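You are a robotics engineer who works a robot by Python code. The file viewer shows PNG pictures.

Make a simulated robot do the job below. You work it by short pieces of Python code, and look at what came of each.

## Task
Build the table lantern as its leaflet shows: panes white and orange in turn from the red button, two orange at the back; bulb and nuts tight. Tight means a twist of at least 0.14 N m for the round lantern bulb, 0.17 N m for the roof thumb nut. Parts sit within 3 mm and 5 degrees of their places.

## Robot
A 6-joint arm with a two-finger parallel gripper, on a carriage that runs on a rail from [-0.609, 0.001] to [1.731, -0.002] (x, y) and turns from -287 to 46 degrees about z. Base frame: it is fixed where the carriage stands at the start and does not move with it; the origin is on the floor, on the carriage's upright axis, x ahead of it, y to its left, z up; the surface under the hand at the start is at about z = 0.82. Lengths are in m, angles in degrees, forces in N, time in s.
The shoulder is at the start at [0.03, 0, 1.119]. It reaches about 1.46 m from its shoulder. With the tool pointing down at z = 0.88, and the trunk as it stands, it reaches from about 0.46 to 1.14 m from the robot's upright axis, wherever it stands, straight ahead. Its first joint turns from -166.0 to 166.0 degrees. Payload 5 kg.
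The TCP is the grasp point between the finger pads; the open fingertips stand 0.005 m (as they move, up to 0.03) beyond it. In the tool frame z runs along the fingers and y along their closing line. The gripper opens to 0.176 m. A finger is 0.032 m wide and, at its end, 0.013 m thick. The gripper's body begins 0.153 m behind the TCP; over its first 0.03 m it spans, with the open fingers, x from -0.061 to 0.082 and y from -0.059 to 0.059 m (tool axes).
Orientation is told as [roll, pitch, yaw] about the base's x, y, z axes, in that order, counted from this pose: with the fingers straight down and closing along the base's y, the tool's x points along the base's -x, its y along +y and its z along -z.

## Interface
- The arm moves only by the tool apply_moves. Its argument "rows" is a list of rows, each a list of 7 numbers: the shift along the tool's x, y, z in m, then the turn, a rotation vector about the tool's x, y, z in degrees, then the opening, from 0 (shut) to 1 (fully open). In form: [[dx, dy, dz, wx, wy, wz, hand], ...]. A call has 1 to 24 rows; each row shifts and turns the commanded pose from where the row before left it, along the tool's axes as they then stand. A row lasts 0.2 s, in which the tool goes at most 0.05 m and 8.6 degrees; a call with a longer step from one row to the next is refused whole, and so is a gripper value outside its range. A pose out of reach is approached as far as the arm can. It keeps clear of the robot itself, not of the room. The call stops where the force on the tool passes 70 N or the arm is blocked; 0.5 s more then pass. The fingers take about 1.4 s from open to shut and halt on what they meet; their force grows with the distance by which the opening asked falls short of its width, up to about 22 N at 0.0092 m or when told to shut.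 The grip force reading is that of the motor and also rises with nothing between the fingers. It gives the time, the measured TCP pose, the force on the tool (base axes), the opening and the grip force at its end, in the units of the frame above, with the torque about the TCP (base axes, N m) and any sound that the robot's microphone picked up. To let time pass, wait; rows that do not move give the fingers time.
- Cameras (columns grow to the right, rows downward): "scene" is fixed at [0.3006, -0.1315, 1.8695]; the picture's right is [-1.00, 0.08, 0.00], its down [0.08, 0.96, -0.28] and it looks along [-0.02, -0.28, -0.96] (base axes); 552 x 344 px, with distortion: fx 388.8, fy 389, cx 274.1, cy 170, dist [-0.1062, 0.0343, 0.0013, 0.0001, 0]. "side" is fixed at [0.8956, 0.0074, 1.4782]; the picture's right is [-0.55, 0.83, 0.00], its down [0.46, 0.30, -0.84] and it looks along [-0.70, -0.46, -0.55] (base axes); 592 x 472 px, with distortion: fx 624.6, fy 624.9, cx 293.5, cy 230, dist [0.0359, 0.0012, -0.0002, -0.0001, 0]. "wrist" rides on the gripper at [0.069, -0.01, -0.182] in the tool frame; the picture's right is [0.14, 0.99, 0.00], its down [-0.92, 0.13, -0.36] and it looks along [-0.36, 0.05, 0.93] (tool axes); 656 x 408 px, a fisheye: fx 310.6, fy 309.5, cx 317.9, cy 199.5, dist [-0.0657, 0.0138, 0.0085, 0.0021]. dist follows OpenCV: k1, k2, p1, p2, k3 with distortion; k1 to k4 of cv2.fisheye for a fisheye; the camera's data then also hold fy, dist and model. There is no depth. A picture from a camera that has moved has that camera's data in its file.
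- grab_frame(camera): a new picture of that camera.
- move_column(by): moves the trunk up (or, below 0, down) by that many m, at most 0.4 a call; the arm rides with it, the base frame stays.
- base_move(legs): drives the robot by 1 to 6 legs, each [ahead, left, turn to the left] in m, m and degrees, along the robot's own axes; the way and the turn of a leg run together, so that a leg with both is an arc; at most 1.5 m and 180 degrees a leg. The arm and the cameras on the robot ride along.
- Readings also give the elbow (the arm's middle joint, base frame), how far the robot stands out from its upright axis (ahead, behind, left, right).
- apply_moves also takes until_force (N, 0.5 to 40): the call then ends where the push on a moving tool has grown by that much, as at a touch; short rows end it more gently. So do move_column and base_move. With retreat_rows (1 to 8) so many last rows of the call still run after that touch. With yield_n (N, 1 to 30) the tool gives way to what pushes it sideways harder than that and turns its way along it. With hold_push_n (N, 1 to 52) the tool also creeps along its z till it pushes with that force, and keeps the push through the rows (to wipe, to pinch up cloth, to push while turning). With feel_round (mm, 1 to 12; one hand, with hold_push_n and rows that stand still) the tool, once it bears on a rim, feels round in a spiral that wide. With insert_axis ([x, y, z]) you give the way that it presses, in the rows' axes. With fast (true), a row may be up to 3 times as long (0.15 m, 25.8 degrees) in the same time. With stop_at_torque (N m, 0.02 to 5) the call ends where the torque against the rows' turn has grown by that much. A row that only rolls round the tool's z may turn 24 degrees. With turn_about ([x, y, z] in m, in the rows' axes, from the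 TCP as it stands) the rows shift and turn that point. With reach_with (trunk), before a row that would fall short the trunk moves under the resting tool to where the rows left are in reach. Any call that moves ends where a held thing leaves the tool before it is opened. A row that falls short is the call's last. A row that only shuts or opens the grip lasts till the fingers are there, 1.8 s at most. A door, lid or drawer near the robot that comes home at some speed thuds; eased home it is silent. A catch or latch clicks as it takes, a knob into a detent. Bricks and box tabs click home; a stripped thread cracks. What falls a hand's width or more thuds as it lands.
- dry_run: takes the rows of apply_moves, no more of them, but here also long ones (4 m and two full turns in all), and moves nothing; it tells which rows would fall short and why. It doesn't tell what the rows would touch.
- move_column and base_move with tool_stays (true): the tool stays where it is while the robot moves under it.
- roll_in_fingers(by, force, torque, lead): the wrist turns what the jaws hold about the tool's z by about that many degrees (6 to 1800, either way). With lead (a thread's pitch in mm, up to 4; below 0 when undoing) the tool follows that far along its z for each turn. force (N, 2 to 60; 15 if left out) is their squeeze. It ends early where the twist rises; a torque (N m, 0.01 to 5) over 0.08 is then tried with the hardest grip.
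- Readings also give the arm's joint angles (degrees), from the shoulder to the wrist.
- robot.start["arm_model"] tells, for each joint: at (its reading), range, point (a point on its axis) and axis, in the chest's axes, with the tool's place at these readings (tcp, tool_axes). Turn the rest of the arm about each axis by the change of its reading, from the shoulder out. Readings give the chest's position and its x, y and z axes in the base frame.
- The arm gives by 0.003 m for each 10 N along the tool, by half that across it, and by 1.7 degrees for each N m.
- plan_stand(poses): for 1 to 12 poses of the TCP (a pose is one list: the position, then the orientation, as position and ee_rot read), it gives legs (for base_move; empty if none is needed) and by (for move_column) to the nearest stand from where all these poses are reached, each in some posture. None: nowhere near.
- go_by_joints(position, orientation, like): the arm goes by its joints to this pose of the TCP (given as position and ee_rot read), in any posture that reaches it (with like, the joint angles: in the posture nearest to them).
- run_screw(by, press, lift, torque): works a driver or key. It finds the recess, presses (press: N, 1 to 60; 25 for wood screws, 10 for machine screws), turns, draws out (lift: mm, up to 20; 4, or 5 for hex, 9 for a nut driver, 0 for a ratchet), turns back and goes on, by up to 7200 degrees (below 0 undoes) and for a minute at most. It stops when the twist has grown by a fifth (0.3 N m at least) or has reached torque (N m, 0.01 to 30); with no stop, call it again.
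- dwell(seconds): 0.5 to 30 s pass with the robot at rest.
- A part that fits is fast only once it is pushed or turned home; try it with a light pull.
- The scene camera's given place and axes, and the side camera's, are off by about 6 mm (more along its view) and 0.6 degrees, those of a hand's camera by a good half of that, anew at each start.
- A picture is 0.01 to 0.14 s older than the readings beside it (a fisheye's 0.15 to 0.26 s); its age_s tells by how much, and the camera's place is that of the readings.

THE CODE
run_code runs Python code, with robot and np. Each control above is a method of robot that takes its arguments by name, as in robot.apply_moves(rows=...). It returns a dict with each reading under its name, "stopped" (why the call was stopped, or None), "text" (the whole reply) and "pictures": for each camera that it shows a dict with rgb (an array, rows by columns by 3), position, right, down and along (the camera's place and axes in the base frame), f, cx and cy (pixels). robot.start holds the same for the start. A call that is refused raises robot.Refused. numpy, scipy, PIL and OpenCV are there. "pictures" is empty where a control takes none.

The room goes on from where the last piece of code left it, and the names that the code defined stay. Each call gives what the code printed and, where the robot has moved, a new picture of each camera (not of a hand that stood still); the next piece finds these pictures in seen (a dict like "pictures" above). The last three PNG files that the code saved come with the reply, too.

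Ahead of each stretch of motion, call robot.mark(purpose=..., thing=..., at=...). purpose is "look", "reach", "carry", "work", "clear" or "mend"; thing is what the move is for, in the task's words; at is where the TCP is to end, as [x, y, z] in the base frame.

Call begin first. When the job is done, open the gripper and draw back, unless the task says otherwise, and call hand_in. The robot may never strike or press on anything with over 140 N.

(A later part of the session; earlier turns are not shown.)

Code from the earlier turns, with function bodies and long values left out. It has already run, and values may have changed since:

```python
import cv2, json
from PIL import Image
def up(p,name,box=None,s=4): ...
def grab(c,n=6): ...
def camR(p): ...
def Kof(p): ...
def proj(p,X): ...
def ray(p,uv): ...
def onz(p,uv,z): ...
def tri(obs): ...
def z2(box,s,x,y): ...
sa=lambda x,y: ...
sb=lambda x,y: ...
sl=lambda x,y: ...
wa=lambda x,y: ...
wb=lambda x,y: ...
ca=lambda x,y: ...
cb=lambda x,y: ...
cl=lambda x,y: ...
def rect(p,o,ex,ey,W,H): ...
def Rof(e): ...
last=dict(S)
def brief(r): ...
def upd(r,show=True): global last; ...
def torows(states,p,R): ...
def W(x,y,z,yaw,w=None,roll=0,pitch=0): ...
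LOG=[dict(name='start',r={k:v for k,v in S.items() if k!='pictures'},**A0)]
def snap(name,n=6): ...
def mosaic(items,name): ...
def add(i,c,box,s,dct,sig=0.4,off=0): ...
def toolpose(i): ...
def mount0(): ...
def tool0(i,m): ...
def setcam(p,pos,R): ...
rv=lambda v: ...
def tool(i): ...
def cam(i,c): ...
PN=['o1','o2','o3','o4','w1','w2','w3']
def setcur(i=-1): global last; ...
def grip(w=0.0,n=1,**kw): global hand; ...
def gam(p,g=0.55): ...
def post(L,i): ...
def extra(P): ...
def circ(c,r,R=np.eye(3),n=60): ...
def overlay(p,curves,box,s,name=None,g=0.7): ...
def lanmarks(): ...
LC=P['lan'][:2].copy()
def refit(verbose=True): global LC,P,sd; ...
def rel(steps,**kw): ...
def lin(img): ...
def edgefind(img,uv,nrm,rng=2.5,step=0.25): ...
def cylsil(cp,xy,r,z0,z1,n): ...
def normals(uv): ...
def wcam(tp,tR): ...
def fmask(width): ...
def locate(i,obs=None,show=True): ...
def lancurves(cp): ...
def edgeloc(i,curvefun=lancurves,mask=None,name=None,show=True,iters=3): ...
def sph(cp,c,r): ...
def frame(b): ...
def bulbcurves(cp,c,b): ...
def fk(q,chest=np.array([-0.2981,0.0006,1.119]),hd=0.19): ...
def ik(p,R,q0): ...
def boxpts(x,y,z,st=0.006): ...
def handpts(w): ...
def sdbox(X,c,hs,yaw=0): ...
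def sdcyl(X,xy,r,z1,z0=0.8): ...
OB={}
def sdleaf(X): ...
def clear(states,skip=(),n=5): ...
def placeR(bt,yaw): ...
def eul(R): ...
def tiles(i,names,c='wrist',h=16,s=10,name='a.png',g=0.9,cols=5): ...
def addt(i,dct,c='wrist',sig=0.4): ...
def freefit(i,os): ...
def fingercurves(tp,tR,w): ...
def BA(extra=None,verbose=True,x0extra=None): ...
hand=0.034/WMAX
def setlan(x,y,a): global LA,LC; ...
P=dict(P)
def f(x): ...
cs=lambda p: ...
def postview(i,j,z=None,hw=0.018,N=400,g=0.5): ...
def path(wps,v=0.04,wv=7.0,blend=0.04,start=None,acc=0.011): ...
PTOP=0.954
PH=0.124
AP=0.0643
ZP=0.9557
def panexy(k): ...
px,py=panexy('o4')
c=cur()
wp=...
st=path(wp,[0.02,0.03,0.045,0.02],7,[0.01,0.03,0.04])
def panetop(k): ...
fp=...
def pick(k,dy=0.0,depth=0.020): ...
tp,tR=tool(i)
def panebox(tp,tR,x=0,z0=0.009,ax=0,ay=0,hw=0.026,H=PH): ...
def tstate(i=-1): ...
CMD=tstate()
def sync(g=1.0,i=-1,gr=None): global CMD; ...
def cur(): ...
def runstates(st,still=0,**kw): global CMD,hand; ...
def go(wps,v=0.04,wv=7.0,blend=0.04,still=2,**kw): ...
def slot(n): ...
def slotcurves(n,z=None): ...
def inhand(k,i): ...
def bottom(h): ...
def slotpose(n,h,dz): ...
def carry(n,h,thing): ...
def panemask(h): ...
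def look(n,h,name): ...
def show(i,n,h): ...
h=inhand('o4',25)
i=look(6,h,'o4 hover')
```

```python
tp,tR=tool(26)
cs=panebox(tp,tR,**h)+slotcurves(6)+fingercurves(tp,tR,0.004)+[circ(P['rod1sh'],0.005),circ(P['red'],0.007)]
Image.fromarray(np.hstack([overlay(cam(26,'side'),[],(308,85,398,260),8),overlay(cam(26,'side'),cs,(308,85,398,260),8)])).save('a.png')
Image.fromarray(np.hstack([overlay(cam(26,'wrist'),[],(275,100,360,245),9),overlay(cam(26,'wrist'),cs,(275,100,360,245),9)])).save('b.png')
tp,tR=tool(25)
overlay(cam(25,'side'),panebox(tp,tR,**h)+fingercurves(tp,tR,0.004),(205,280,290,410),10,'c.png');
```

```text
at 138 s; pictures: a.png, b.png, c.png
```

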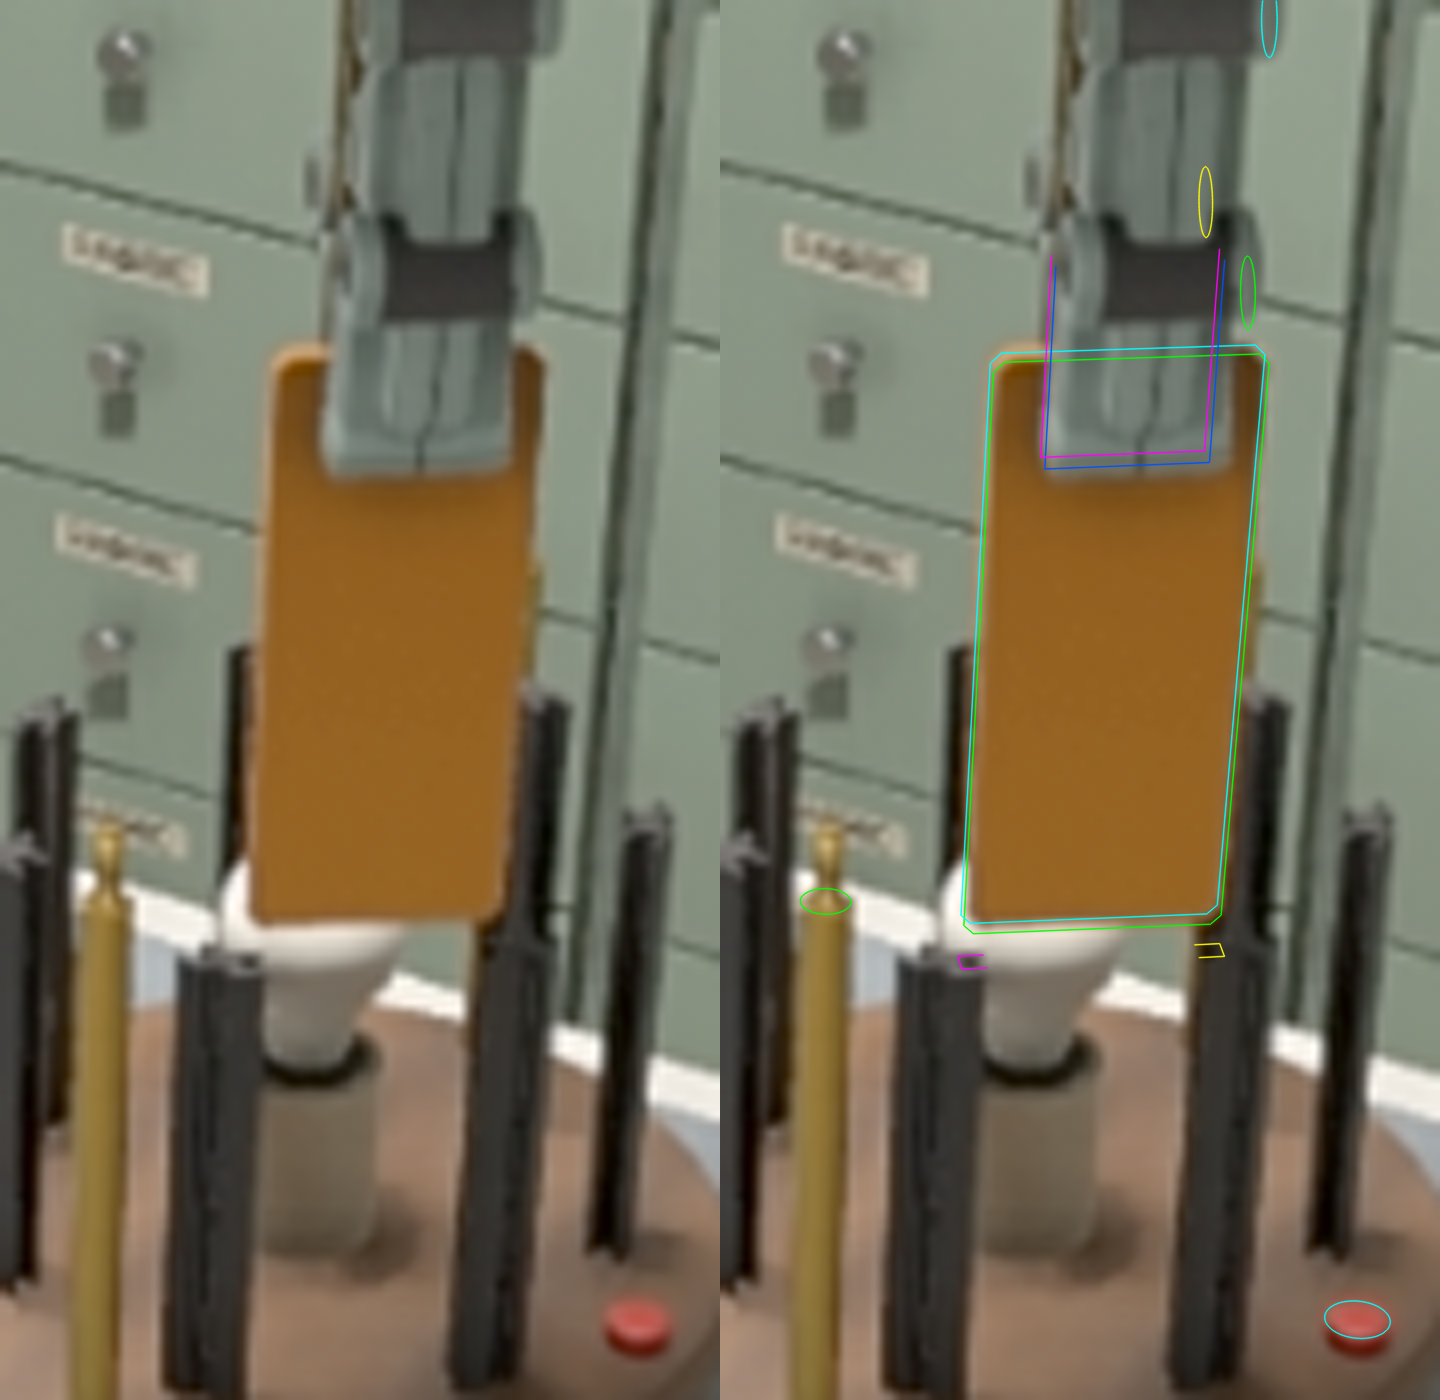

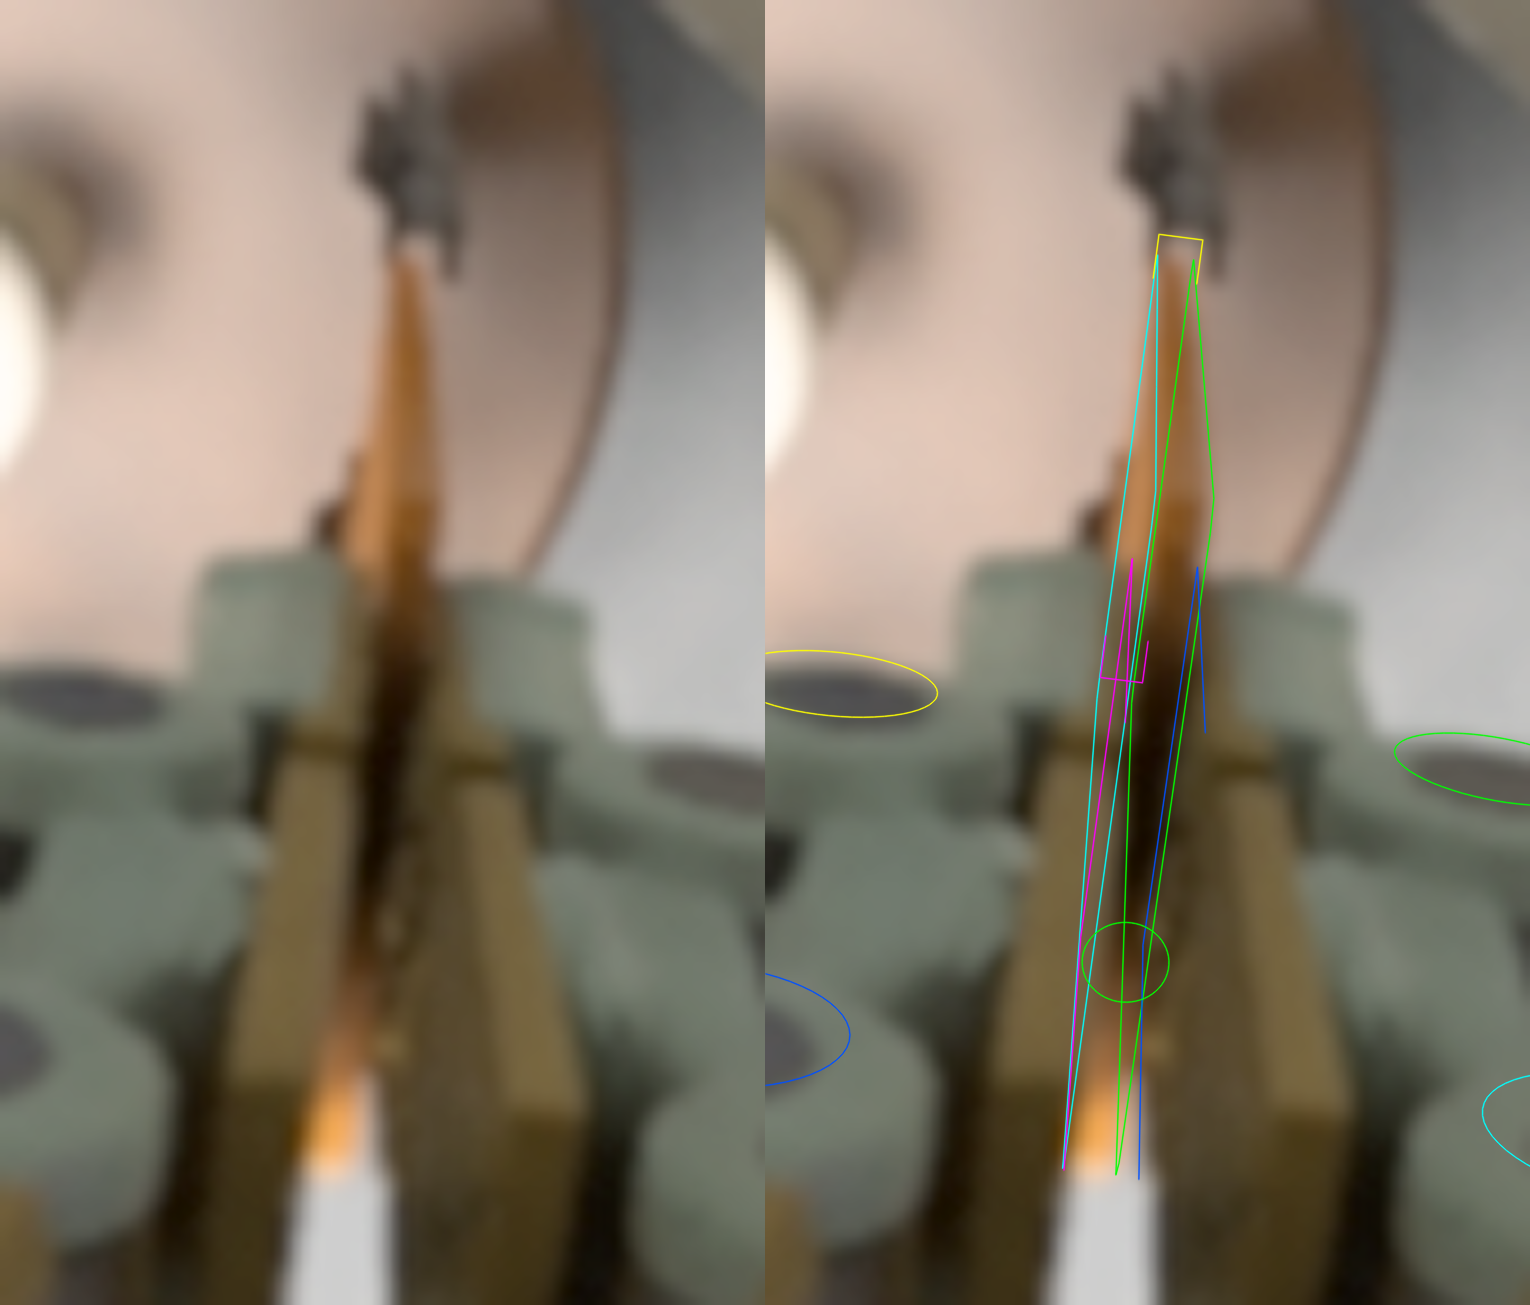

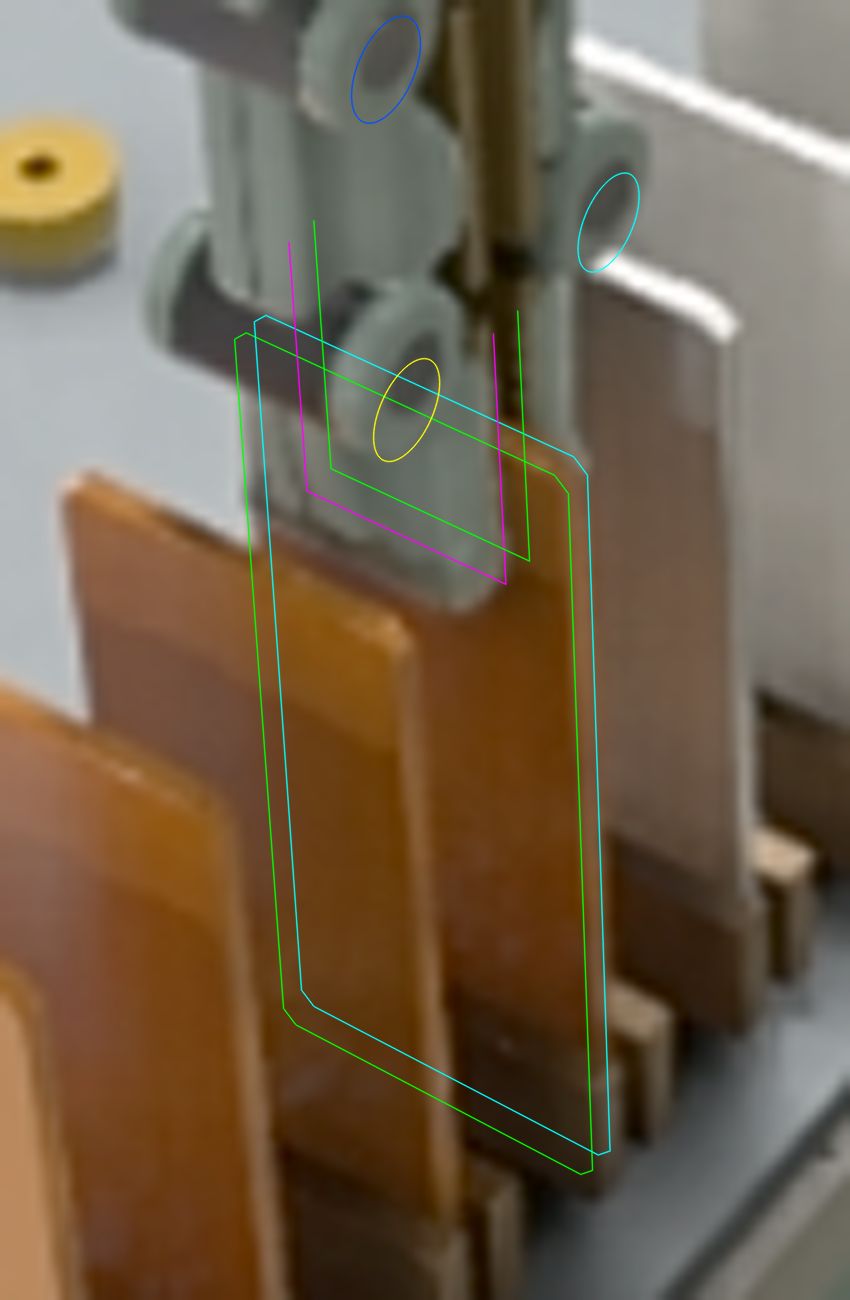

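```python
h0=dict(h); PH=0.1235
h.update(ax=0.3,ay=h0['ay']+0.45,z0=h0['z0']-0.001)
def nudge(dx,dy,dz,n=2,still=2,**kw):
    c=cur(); R=Rof(c[3:6]); t=c.copy(); t[:3]+=R@[dx,dy,0]+np.array([0,0,-dz])
    return runstates([c+(t-c)*(j+1)/n for j in range(n)],still,**kw)
r=nudge(-0.0006,0.0015,0.004)
i=look(6,h,'o4 hover 2')
```

```text
t 138.7 position=[0.1218, -0.387, 1.0903] ee_rot=[-0.4, 0.0, -51.7] contact_f=[-0.3, -0.3, -0.3] wrist_tor=[0.0, -0.01, 0.02] gripper_w=0.004 grip_forc=17.2 q [44.9, 13.8, 0.0, 123.6, -0.5, 42.8, 7.4] | mean force: [0.29, 0.07, -0.78] joints allow a turn about the tool's z of: [160.0, -180.0]
log 27 o4 hover 2
read [ 0.1213 -0.3877  1.0902]
loc 27 corr [ 0.07  0.19 -1.  ] [-0.02 -0.07 -0.08] sd [0.28 0.28 0.52] n 112 med 0.22 {'base': 0.59, 'red': -0.11, 'rod1sh': -0.0, 'rod1shs': 0.0, 'rod2sh': -0.05, 'rod2shs': -0.11} [ 0.1214 -0.3875  1.0892]
bottom-slot in tool axes mm [-0.71 -1.51 -3.81] yaw err -0.2 meas-cmd [-1.3  -1.13  0.32 -0.31 -0.4  -0.2 ]
at 139 s; pictures: scene, wrist, side, a.png, b.png
```

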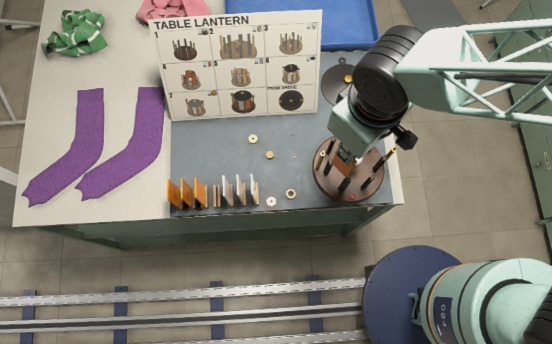

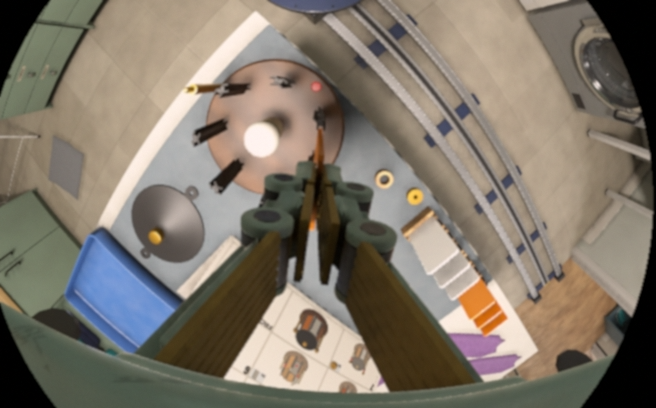

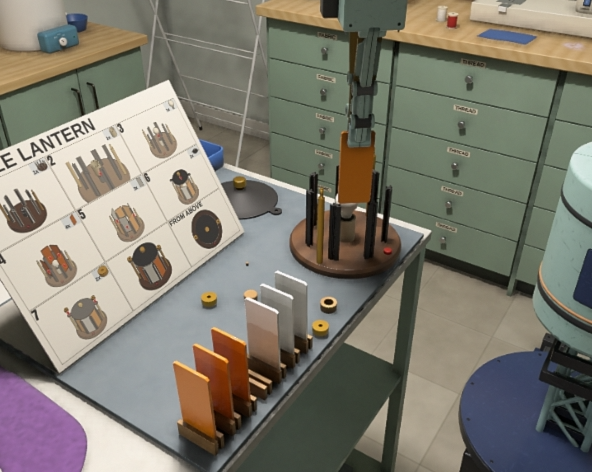

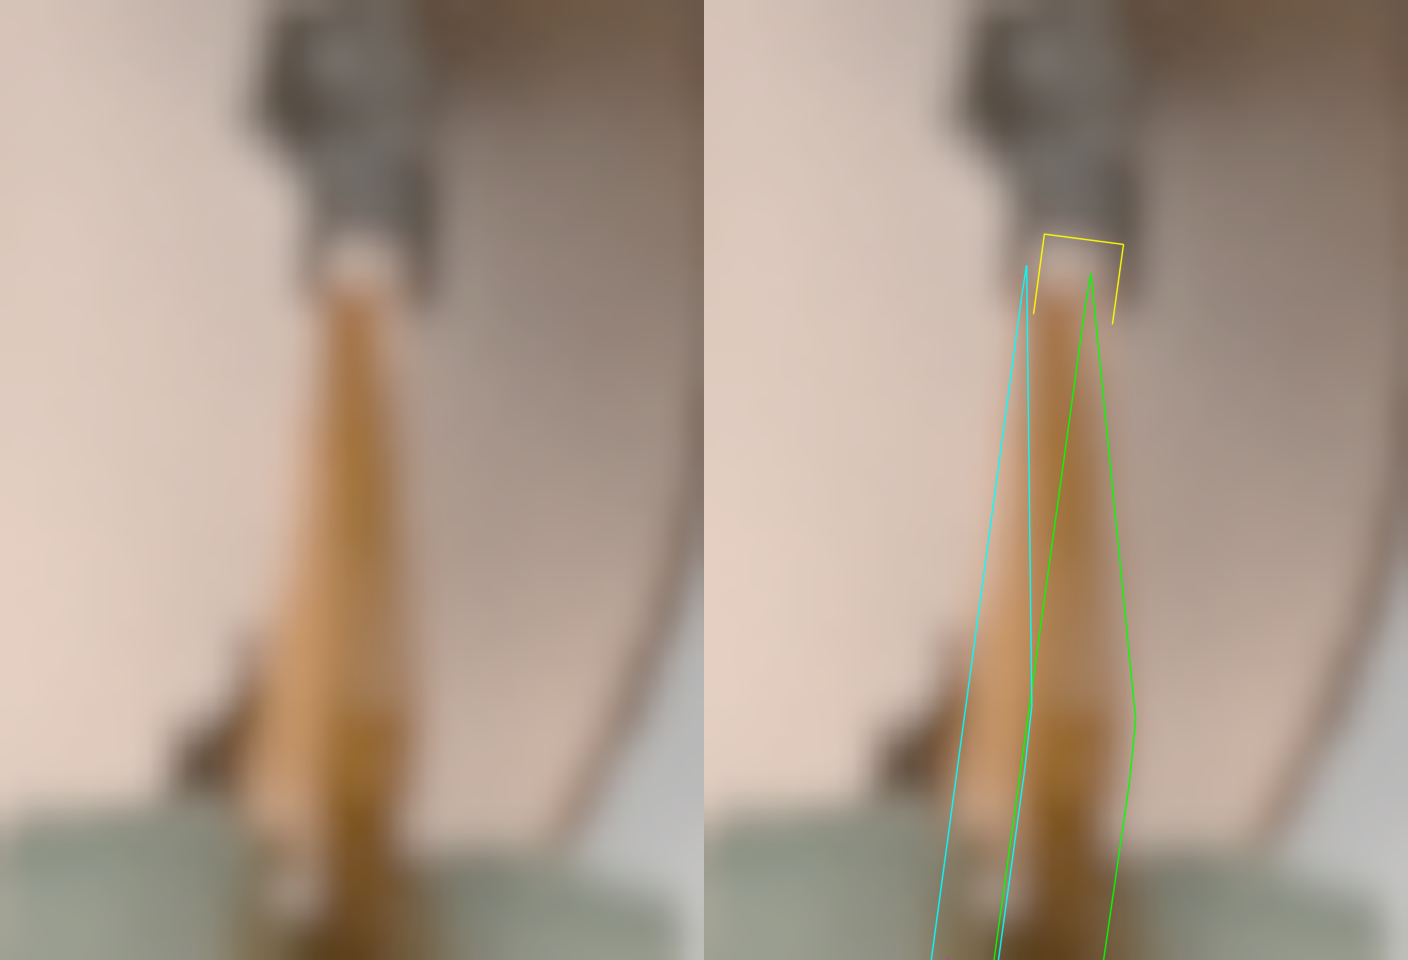

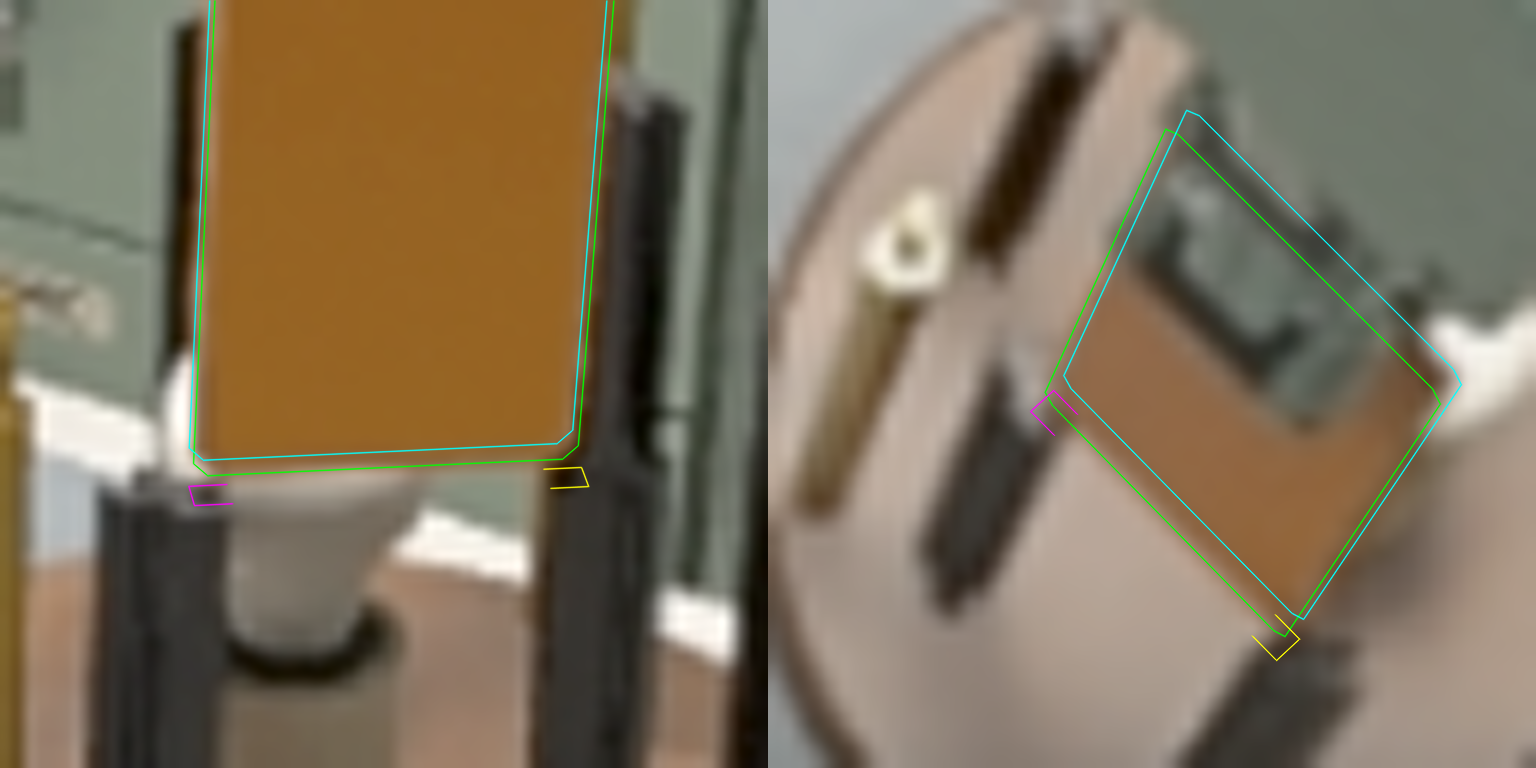

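```python
def insert(dx=0,dy=0,ex=0,ey=0,total=0.115,f=3):
    c=cur(); R=Rof(c[3:6]); dz=np.cumsum([0.003]*3+[(total-0.009)/21]*21); st=[]
    for j,z in enumerate(dz):
        t=c.copy(); u=max(0,(z-0.009)/(total-0.009)); t[:3]+=R@[dx+ex*u,dy+ey*u,0]+np.array([0,0,-z]); st.append(t)
    return runstates(st,0,until_force=f)
r=insert(ey=-0.0007)
print('pane foot z',r['position'][2]-bottom(h)[2])
```

```text
t 144.3 position=[0.1204, -0.3866, 0.979] ee_rot=[-0.2, 0.1, -51.6] contact_f=[-0.4, 0.5, 0.3] wrist_tor=[0.03, -0.03, 0.01] gripper_w=0.004 grip_forc=17.3 q [45.1, 22.0, 0.0, 129.4, -0.3, 28.7, 7.0] | joints allow a turn about the tool's z of: [160.0, -180.0] stopped in row 24: the force on the tool changed by as much as was asked; the commanded pose now lies on the row's line, as far along as the tool got
pane foot z 0.8492981488665449
at 144 s; pictures: scene, wrist, side
```

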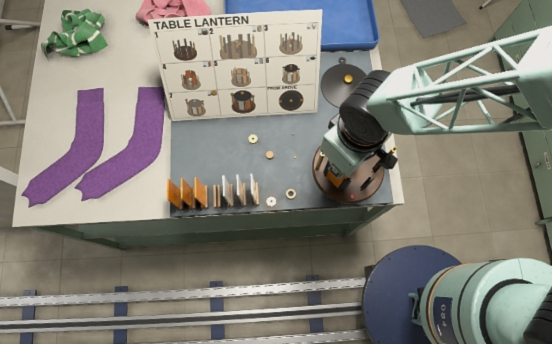

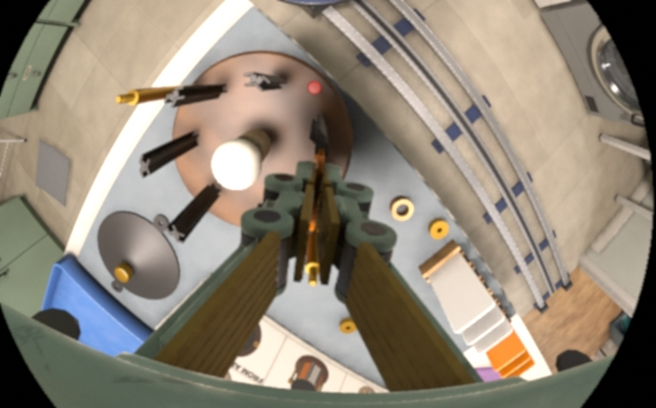

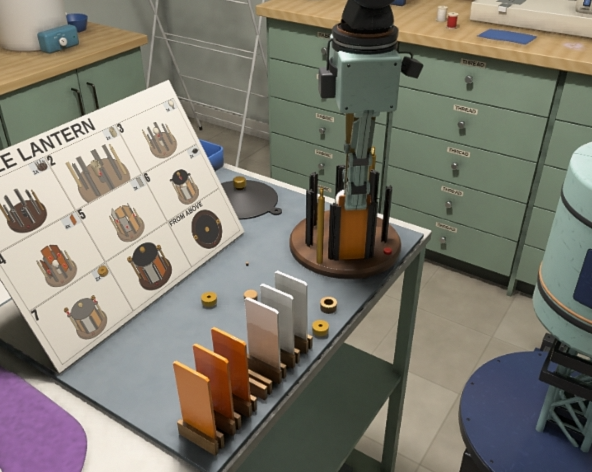

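```python
def seated(n,name):
    d=snap(name); i=len(LOG)-1; edgeloc(i,mask=panemask(h)); sync(0.6,i,0.5)
    c,nv,yaw=slot(n); print('tool-slot',Rof([0,0,yaw]).T@(tool(i)[0]-c)*1e3)
    OB['pane%d'%n]=lambda X,c=c,yaw=yaw:sdbox(X,[c[0],c[1],0.91],[.026,.002,.063],yaw)
    return i
def topane(k,thing,dy=0.0,wopen=0.016):
    c=cur(); px,py=panexy(k); py+=dy
    robot.mark(purpose='clear',thing='pane in its slot',at=[float(c[0]),float(c[1]),1.05])
    grip(wopen,1)
    robot.mark(purpose='reach',thing=thing,at=[float(px),float(py),PTOP+0.009])
    wp=[W(c[0],c[1],1.01,c[5],wopen),W(c[0],c[1],1.065,c[5],wopen),W(px,py,1.05,-90,0.016),W(px,py,PTOP+0.029+0.015,-90,0.016)]
    kw=dict(v=[0.015,0.03,0.045,0.02],blend=[0.005,0.03,0.04]); clear(path(wp,**kw))
    r=go(wp,still=1,**kw); d=snap('over '+k,3); sync(0.4,-1,0.3)
    print('hover err',(tool(-1)[0][:2]-[px,py])*1e3)
def pick(k,dy=0.0,depth=0.020):
    px,py=panexy(k)
    r=go([W(px,py+dy,PTOP+0.0285-depth,-90)],v=0.011,still=0)
    if r['stopped'] or abs(r['contact_force'][2])>2.5: raise Exception('contact')
    r=grip(0,2); d=snap('grip '+k); i=len(LOG)-1; sync(0.5,i,0.4)
    OB.pop(k,None); return i
i=seated(6,'o4 seated')
overlay(cam(i,'side'),slotcurves(6,0.8485),(315,195,395,275),12,'a.png')
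topane('o3','orange pane')
i=len(LOG)-1
overlay(cam(i,'wrist'),[panetop(k) for k in PN if k in OB],(150,90,480,250),4,'b.png');
overlay(cam(i,'side'),lanmarks()[:3]+slotcurves(6),(280,140,410,285),7,'c.png');
```

```text
log 28 o4 seated
loc 28 corr [ 0.98 -0.93 -0.11] [-0.03 -0.03 -0.06] sd [0.24 0.25 0.47] n 95 med 0.23 {'base': 0.19, 'red': -0.16, 'rod1sh': 0.0, 'rod1shs': 0.0, 'rod2sh': -0.03, 'rod2shs': -0.05} [ 0.1216 -0.3874  0.9794]
meas-cmd mm [-0.5 -0.6  0.4] deg [-0.15 -0.31 -0.11]
tool-slot [ -0.5385   0.0264 -23.7364]
t 145.2 position=[0.1204, -0.3867, 0.979] ee_rot=[-0.2, 0.1, -51.6] contact_f=[0.9, 0.5, -0.4] wrist_tor=[0.02, 0.0, 0.02] gripper_w=0.0161 grip_forc=0.0 q [45.1, 22.0, 0.0, 129.4, -0.3, 28.7, 7.0] | mean force: [-0.05, 0.41, 0.07] joints allow a turn about the tool's z of: [160.0, -180.0]
clear(mm): [('pane6', 6, 0), ('posts', 10, 0), ('o3', 15, 14), ('o2', 18, 14), ('rods', 34, 0)] of 15
t 148.7 position=[0.4684, -0.3665, 0.9985] ee_rot=[-0.2, 0.1, -89.9] contact_f=[-0.3, -0.9, 0.7] wrist_tor=[-0.05, -0.02, 0.02] gripper_w=0.0161 grip_forc=0.2 q [26.7, 38.2, 0.0, 92.2, 0.0, 49.8, 63.4] | joints allow a turn about the tool's z of: [110.0, -230.0]
log 29 over o3
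meas-cmd mm [-0.7  1.3  0.4] deg [-0.16  0.12  0.13]
hover err [-0.6731  1.3096]
at 149 s; pictures: scene, wrist, side, a.png, b.png, c.png
```

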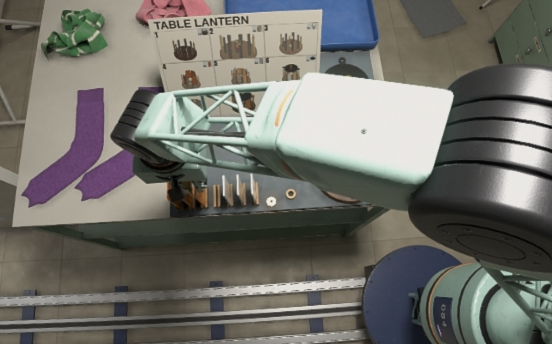

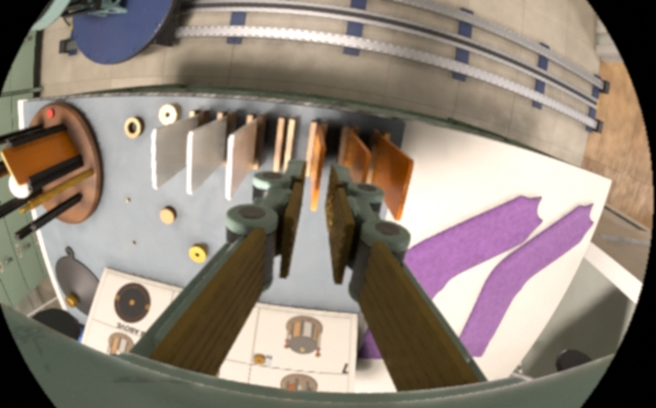

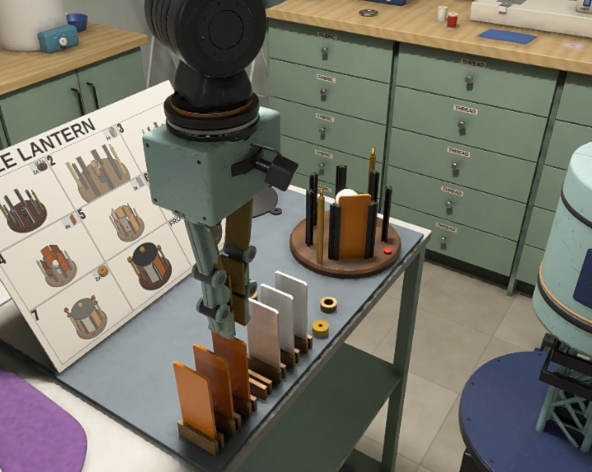

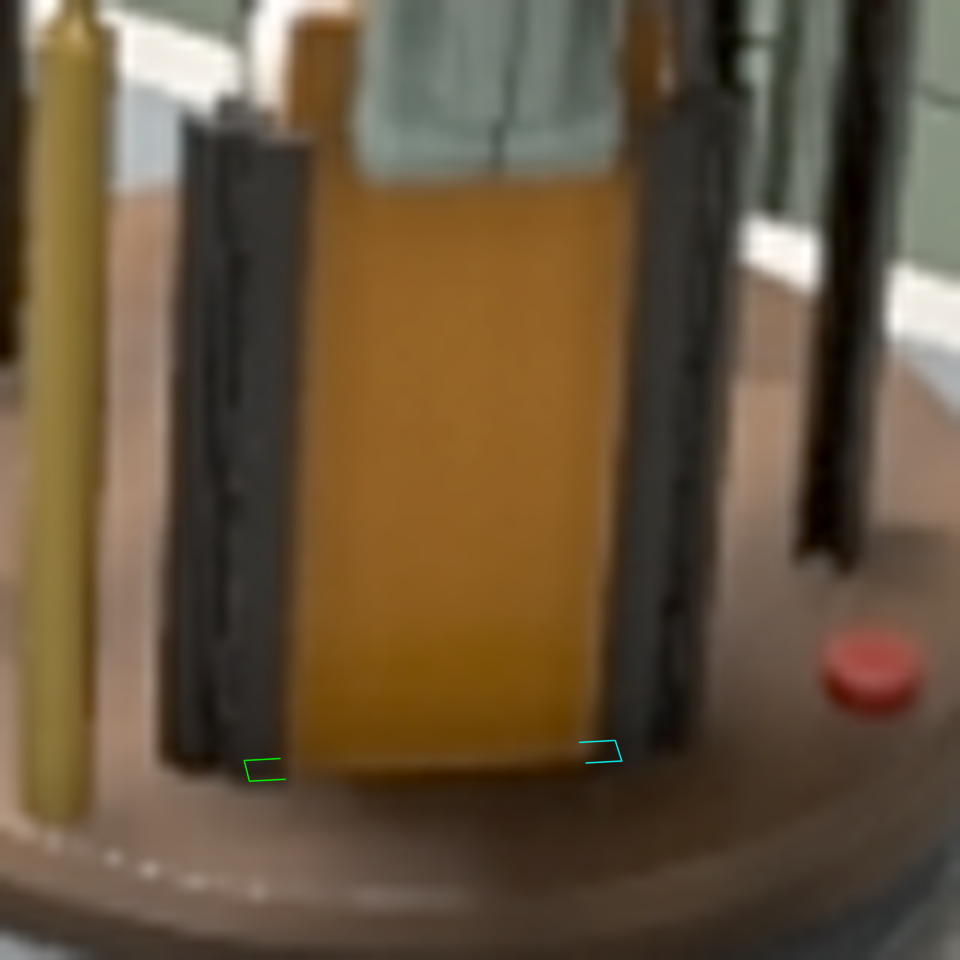

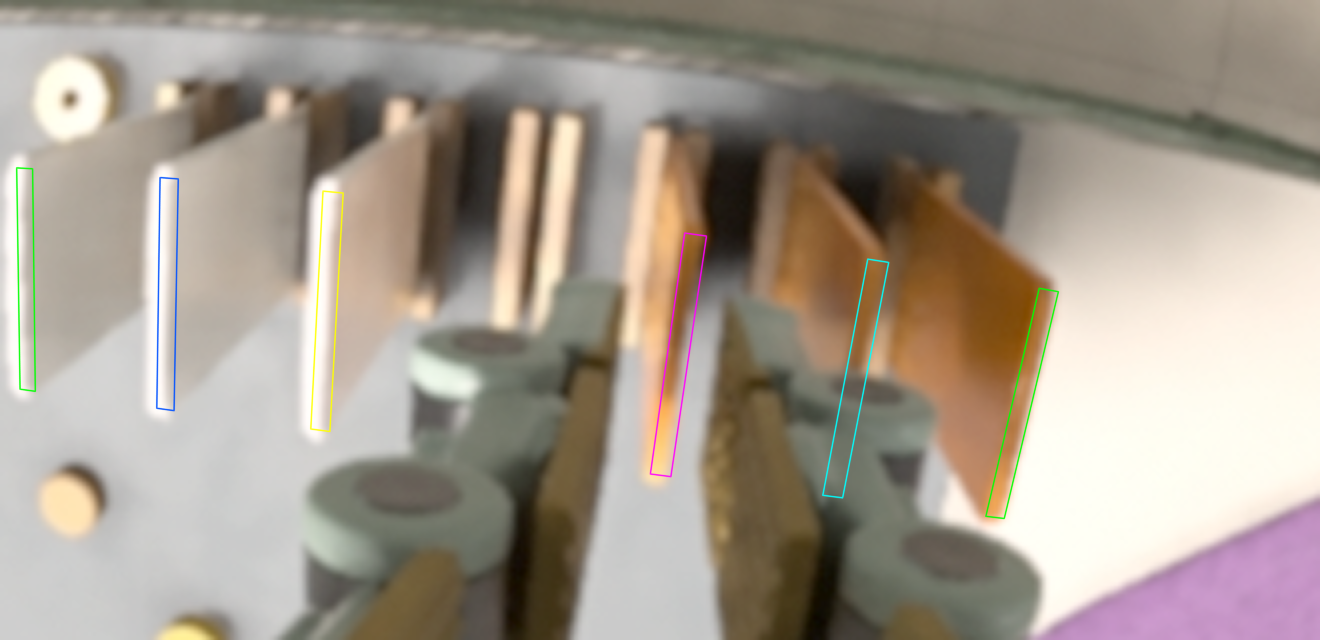

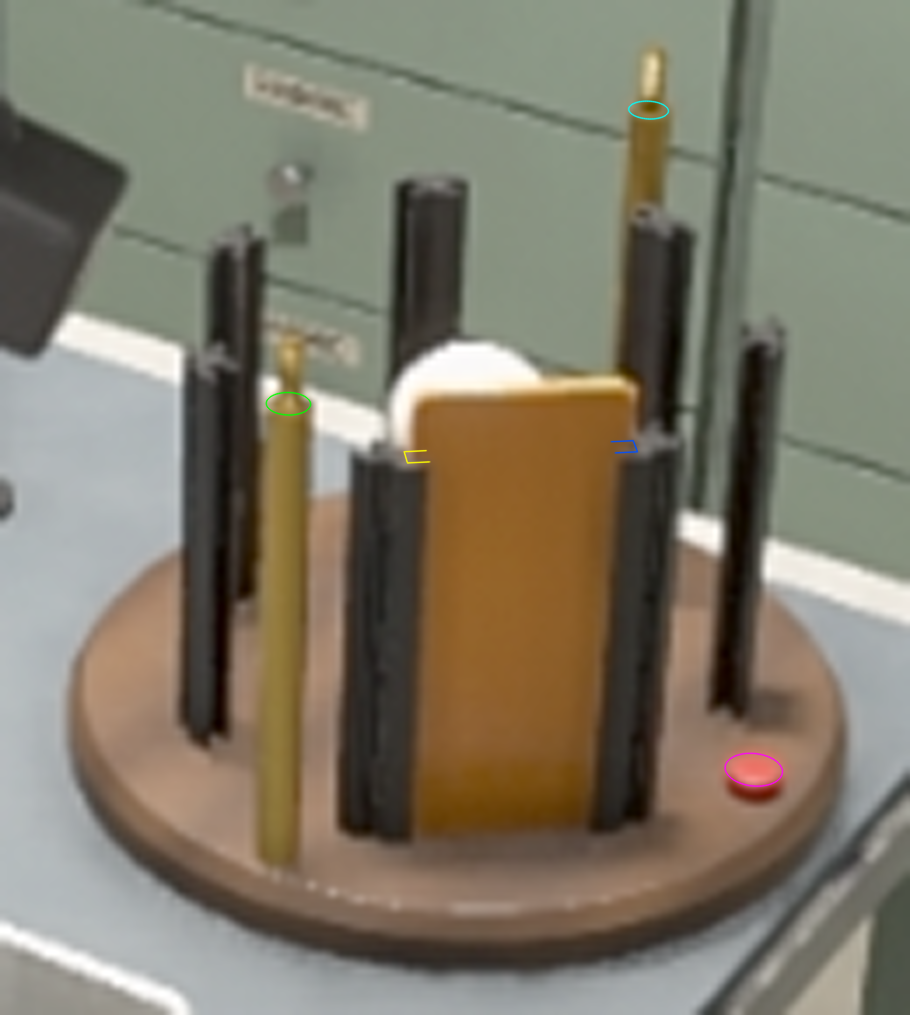

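```python
def held(k,i):
    h=inhand(k,i); h.update(ax=0.3,ay=h['ay']+0.3,z0=h['z0']-0.001); print(h); return h
def carry(n,h,thing):
    c=cur(); hv=slotpose(n,h,0.005); hi=hv.copy(); hi[2]=1.16; mid=hv.copy(); mid[2]+=0.018
    a=c.copy(); a[2]+=0.03; a[0]-=0.001; b=a.copy(); b[2]=1.16
    robot.mark(purpose='carry',thing=thing,at=[float(x) for x in slotpose(n,h,0.8485-ZP)[:3]])
    return go([a,b,hi,mid,hv],v=[0.02,0.045,0.048,0.02,0.008],blend=[0.005,0.055,0.035,0.002],still=3)
i=pick('o3'); assert 0.002<last['gripper_width']<0.0055
h=held('o3',i)
r=carry(3,h,'orange pane')
i=look(3,h,'o3 hover')
```

```text
t 149.9 position=[0.4683, -0.3673, 0.962] ee_rot=[-0.2, 0.2, -89.8] contact_f=[0.6, -0.5, -1.0] wrist_tor=[-0.01, 0.0, -0.03] gripper_w=0.0161 grip_forc=0.1 q [26.8, 40.2, 0.0, 93.4, 0.0, 46.6, 63.3] | joints allow a turn about the tool's z of: [110.0, -230.0]
t 151.1 position=[0.4689, -0.3682, 0.9609] ee_rot=[-0.3, 0.2, -89.9] contact_f=[-0.2, -0.1, -0.3] wrist_tor=[0.02, 0.04, 0.02] gripper_w=0.004 grip_forc=18.1 q [26.7, 40.2, 0.0, 93.4, -0.1, 46.6, 63.4] | mean force: [-0.19, -0.14, 0.16] joints allow a turn about the tool's z of: [110.0, -230.0]
log 30 grip o3
meas-cmd mm [ 0.2  0.1 -1.8] deg [-0.26  0.1   0.12]
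{'x': np.float64(-9.580231979633698e-05), 'z0': np.float64(0.005404538617741761), 'ax': 0.3, 'ay': np.float64(0.19595974681851064)}
t 155.8 position=[0.042, -0.4836, 1.0897] ee_rot=[0.2, -0.4, -25.9] contact_f=[-0.3, 0.3, 0.2] wrist_tor=[-0.02, -0.01, -0.02] gripper_w=0.004 grip_forc=17.7 q [57.9, 15.5, 0.0, 121.0, 0.7, 43.3, -32.4] | mean force: [0.31, -0.23, -0.37] joints allow a turn about the tool's z of: [200.0, -140.0]
log 31 o3 hover
read [ 0.042  -0.4839  1.0895]
loc 31 corr [ 1.02  0.62 -0.77] [ 0.02 -0.1  -0.  ] sd [0.23 0.3  0.52] n 96 med 0.17 {'base': 0.47, 'red': 0.0, 'rod1sh': 0.0, 'rod1shs': -0.0, 'rod2sh': 0.25, 'rod2shs': -0.08} [ 0.043  -0.4833  1.0887]
bottom-slot in tool axes mm [-0.24  1.89 -4.13] yaw err -0.01 meas-cmd [ 0.27  1.6  -0.86  0.14 -0.29 -0.01]
at 156 s; pictures: scene, wrist, side, a.png, b.png
```

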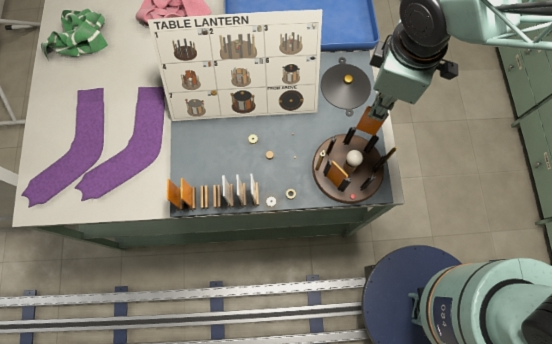

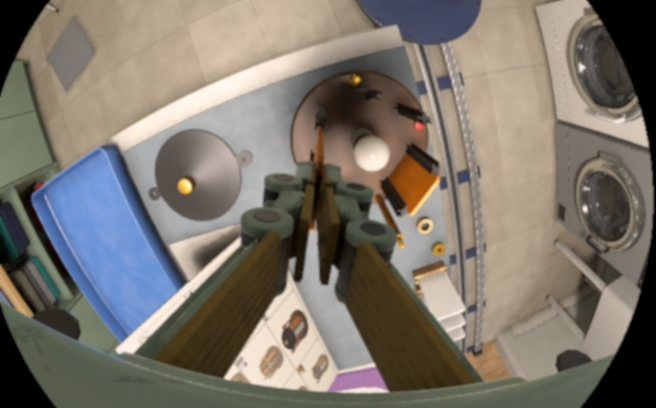

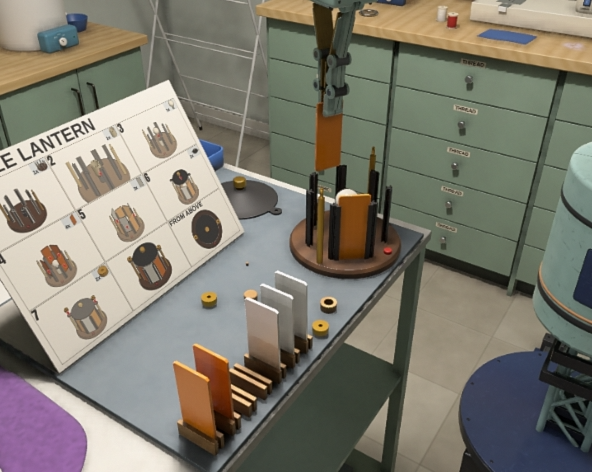

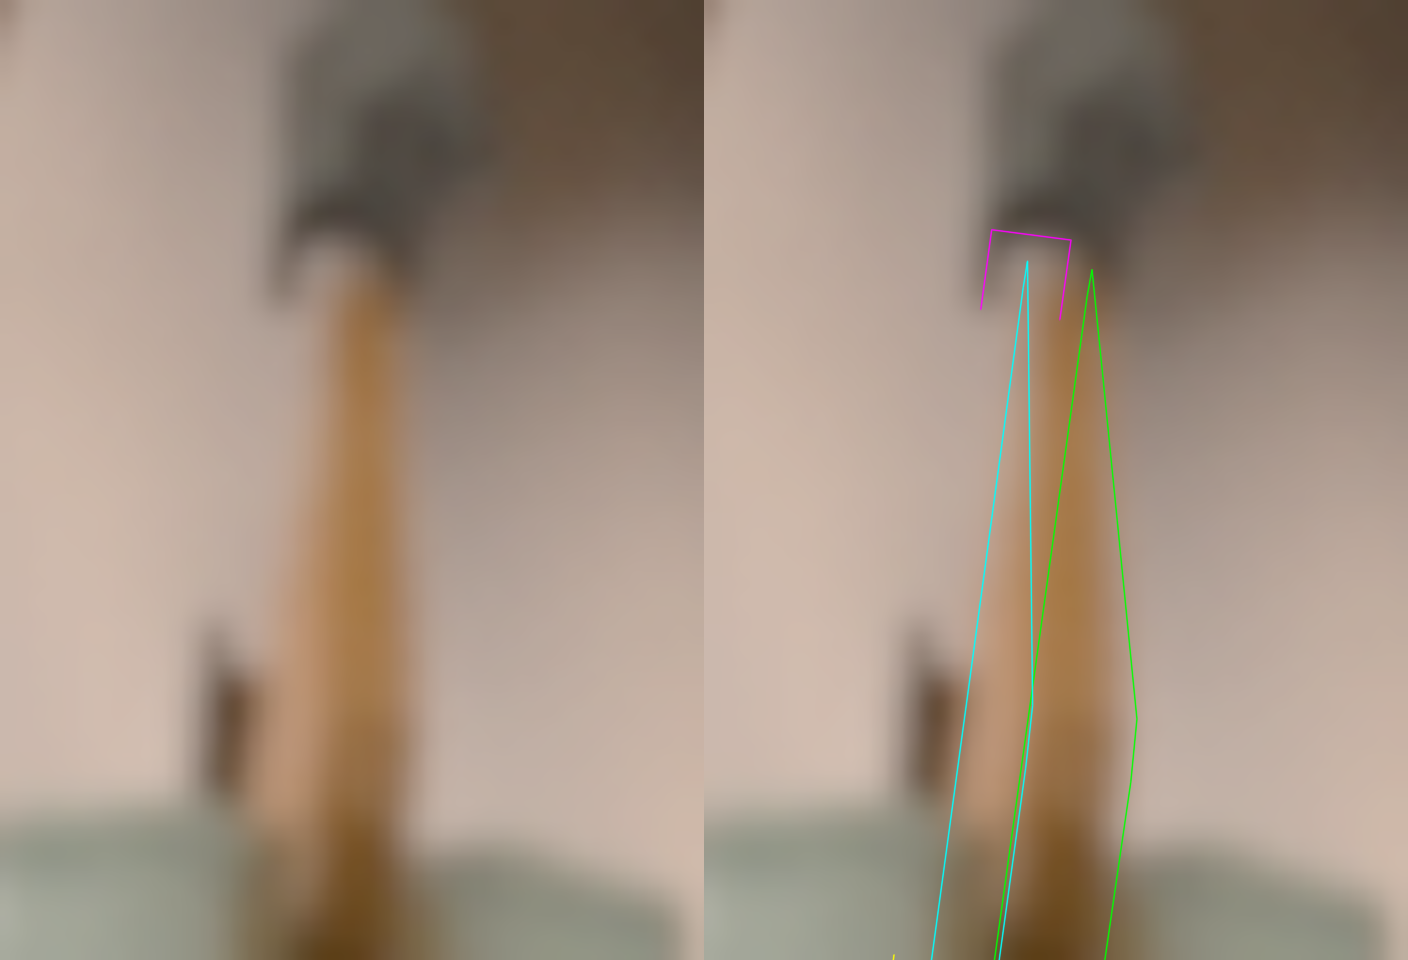

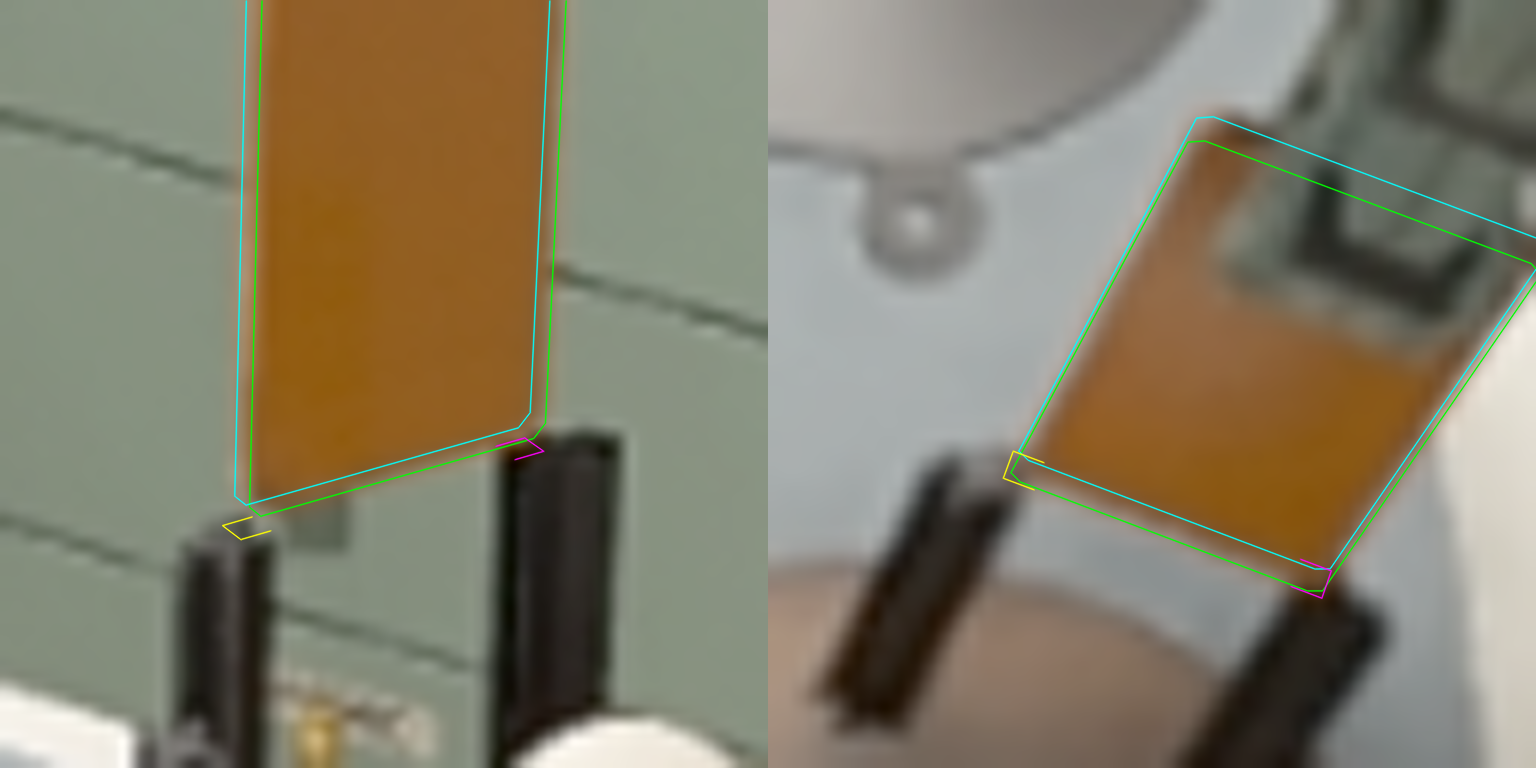

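```python
h['ax']=-0.2
r=nudge(0,-0.002,0.0015)
i=look(3,h,'o3 hover 2')
```

```text
t 156.7 position=[0.0409, -0.4849, 1.0877] ee_rot=[0.4, -0.5, -25.7] contact_f=[0.4, 0.1, 0.1] wrist_tor=[0.0, -0.04, 0.0] gripper_w=0.004 grip_forc=17.0 q [58.1, 15.7, 0.0, 120.9, 0.7, 43.3, -32.6] | mean force: [0.31, -0.5, 0.21] joints allow a turn about the tool's z of: [200.0, -140.0]
log 32 o3 hover 2
read [ 0.0409 -0.4855  1.0886]
loc 32 corr [ 1.45  0.44 -0.91] [ 0.02 -0.03 -0.  ] sd [0.2  0.3  0.52] n 101 med 0.14 {'base': 0.44, 'red': -0.0, 'rod1sh': 0.0, 'rod1shs': 0.0, 'rod2sh': 0.2, 'rod2shs': -0.0} [ 0.0424 -0.4851  1.0877]
bottom-slot in tool axes mm [-0.45  0.96 -3.08] yaw err 0.02 meas-cmd [ 0.56  1.59 -0.41  0.13 -0.27  0.02]
at 157 s; pictures: scene, wrist, side, a.png, b.png
```

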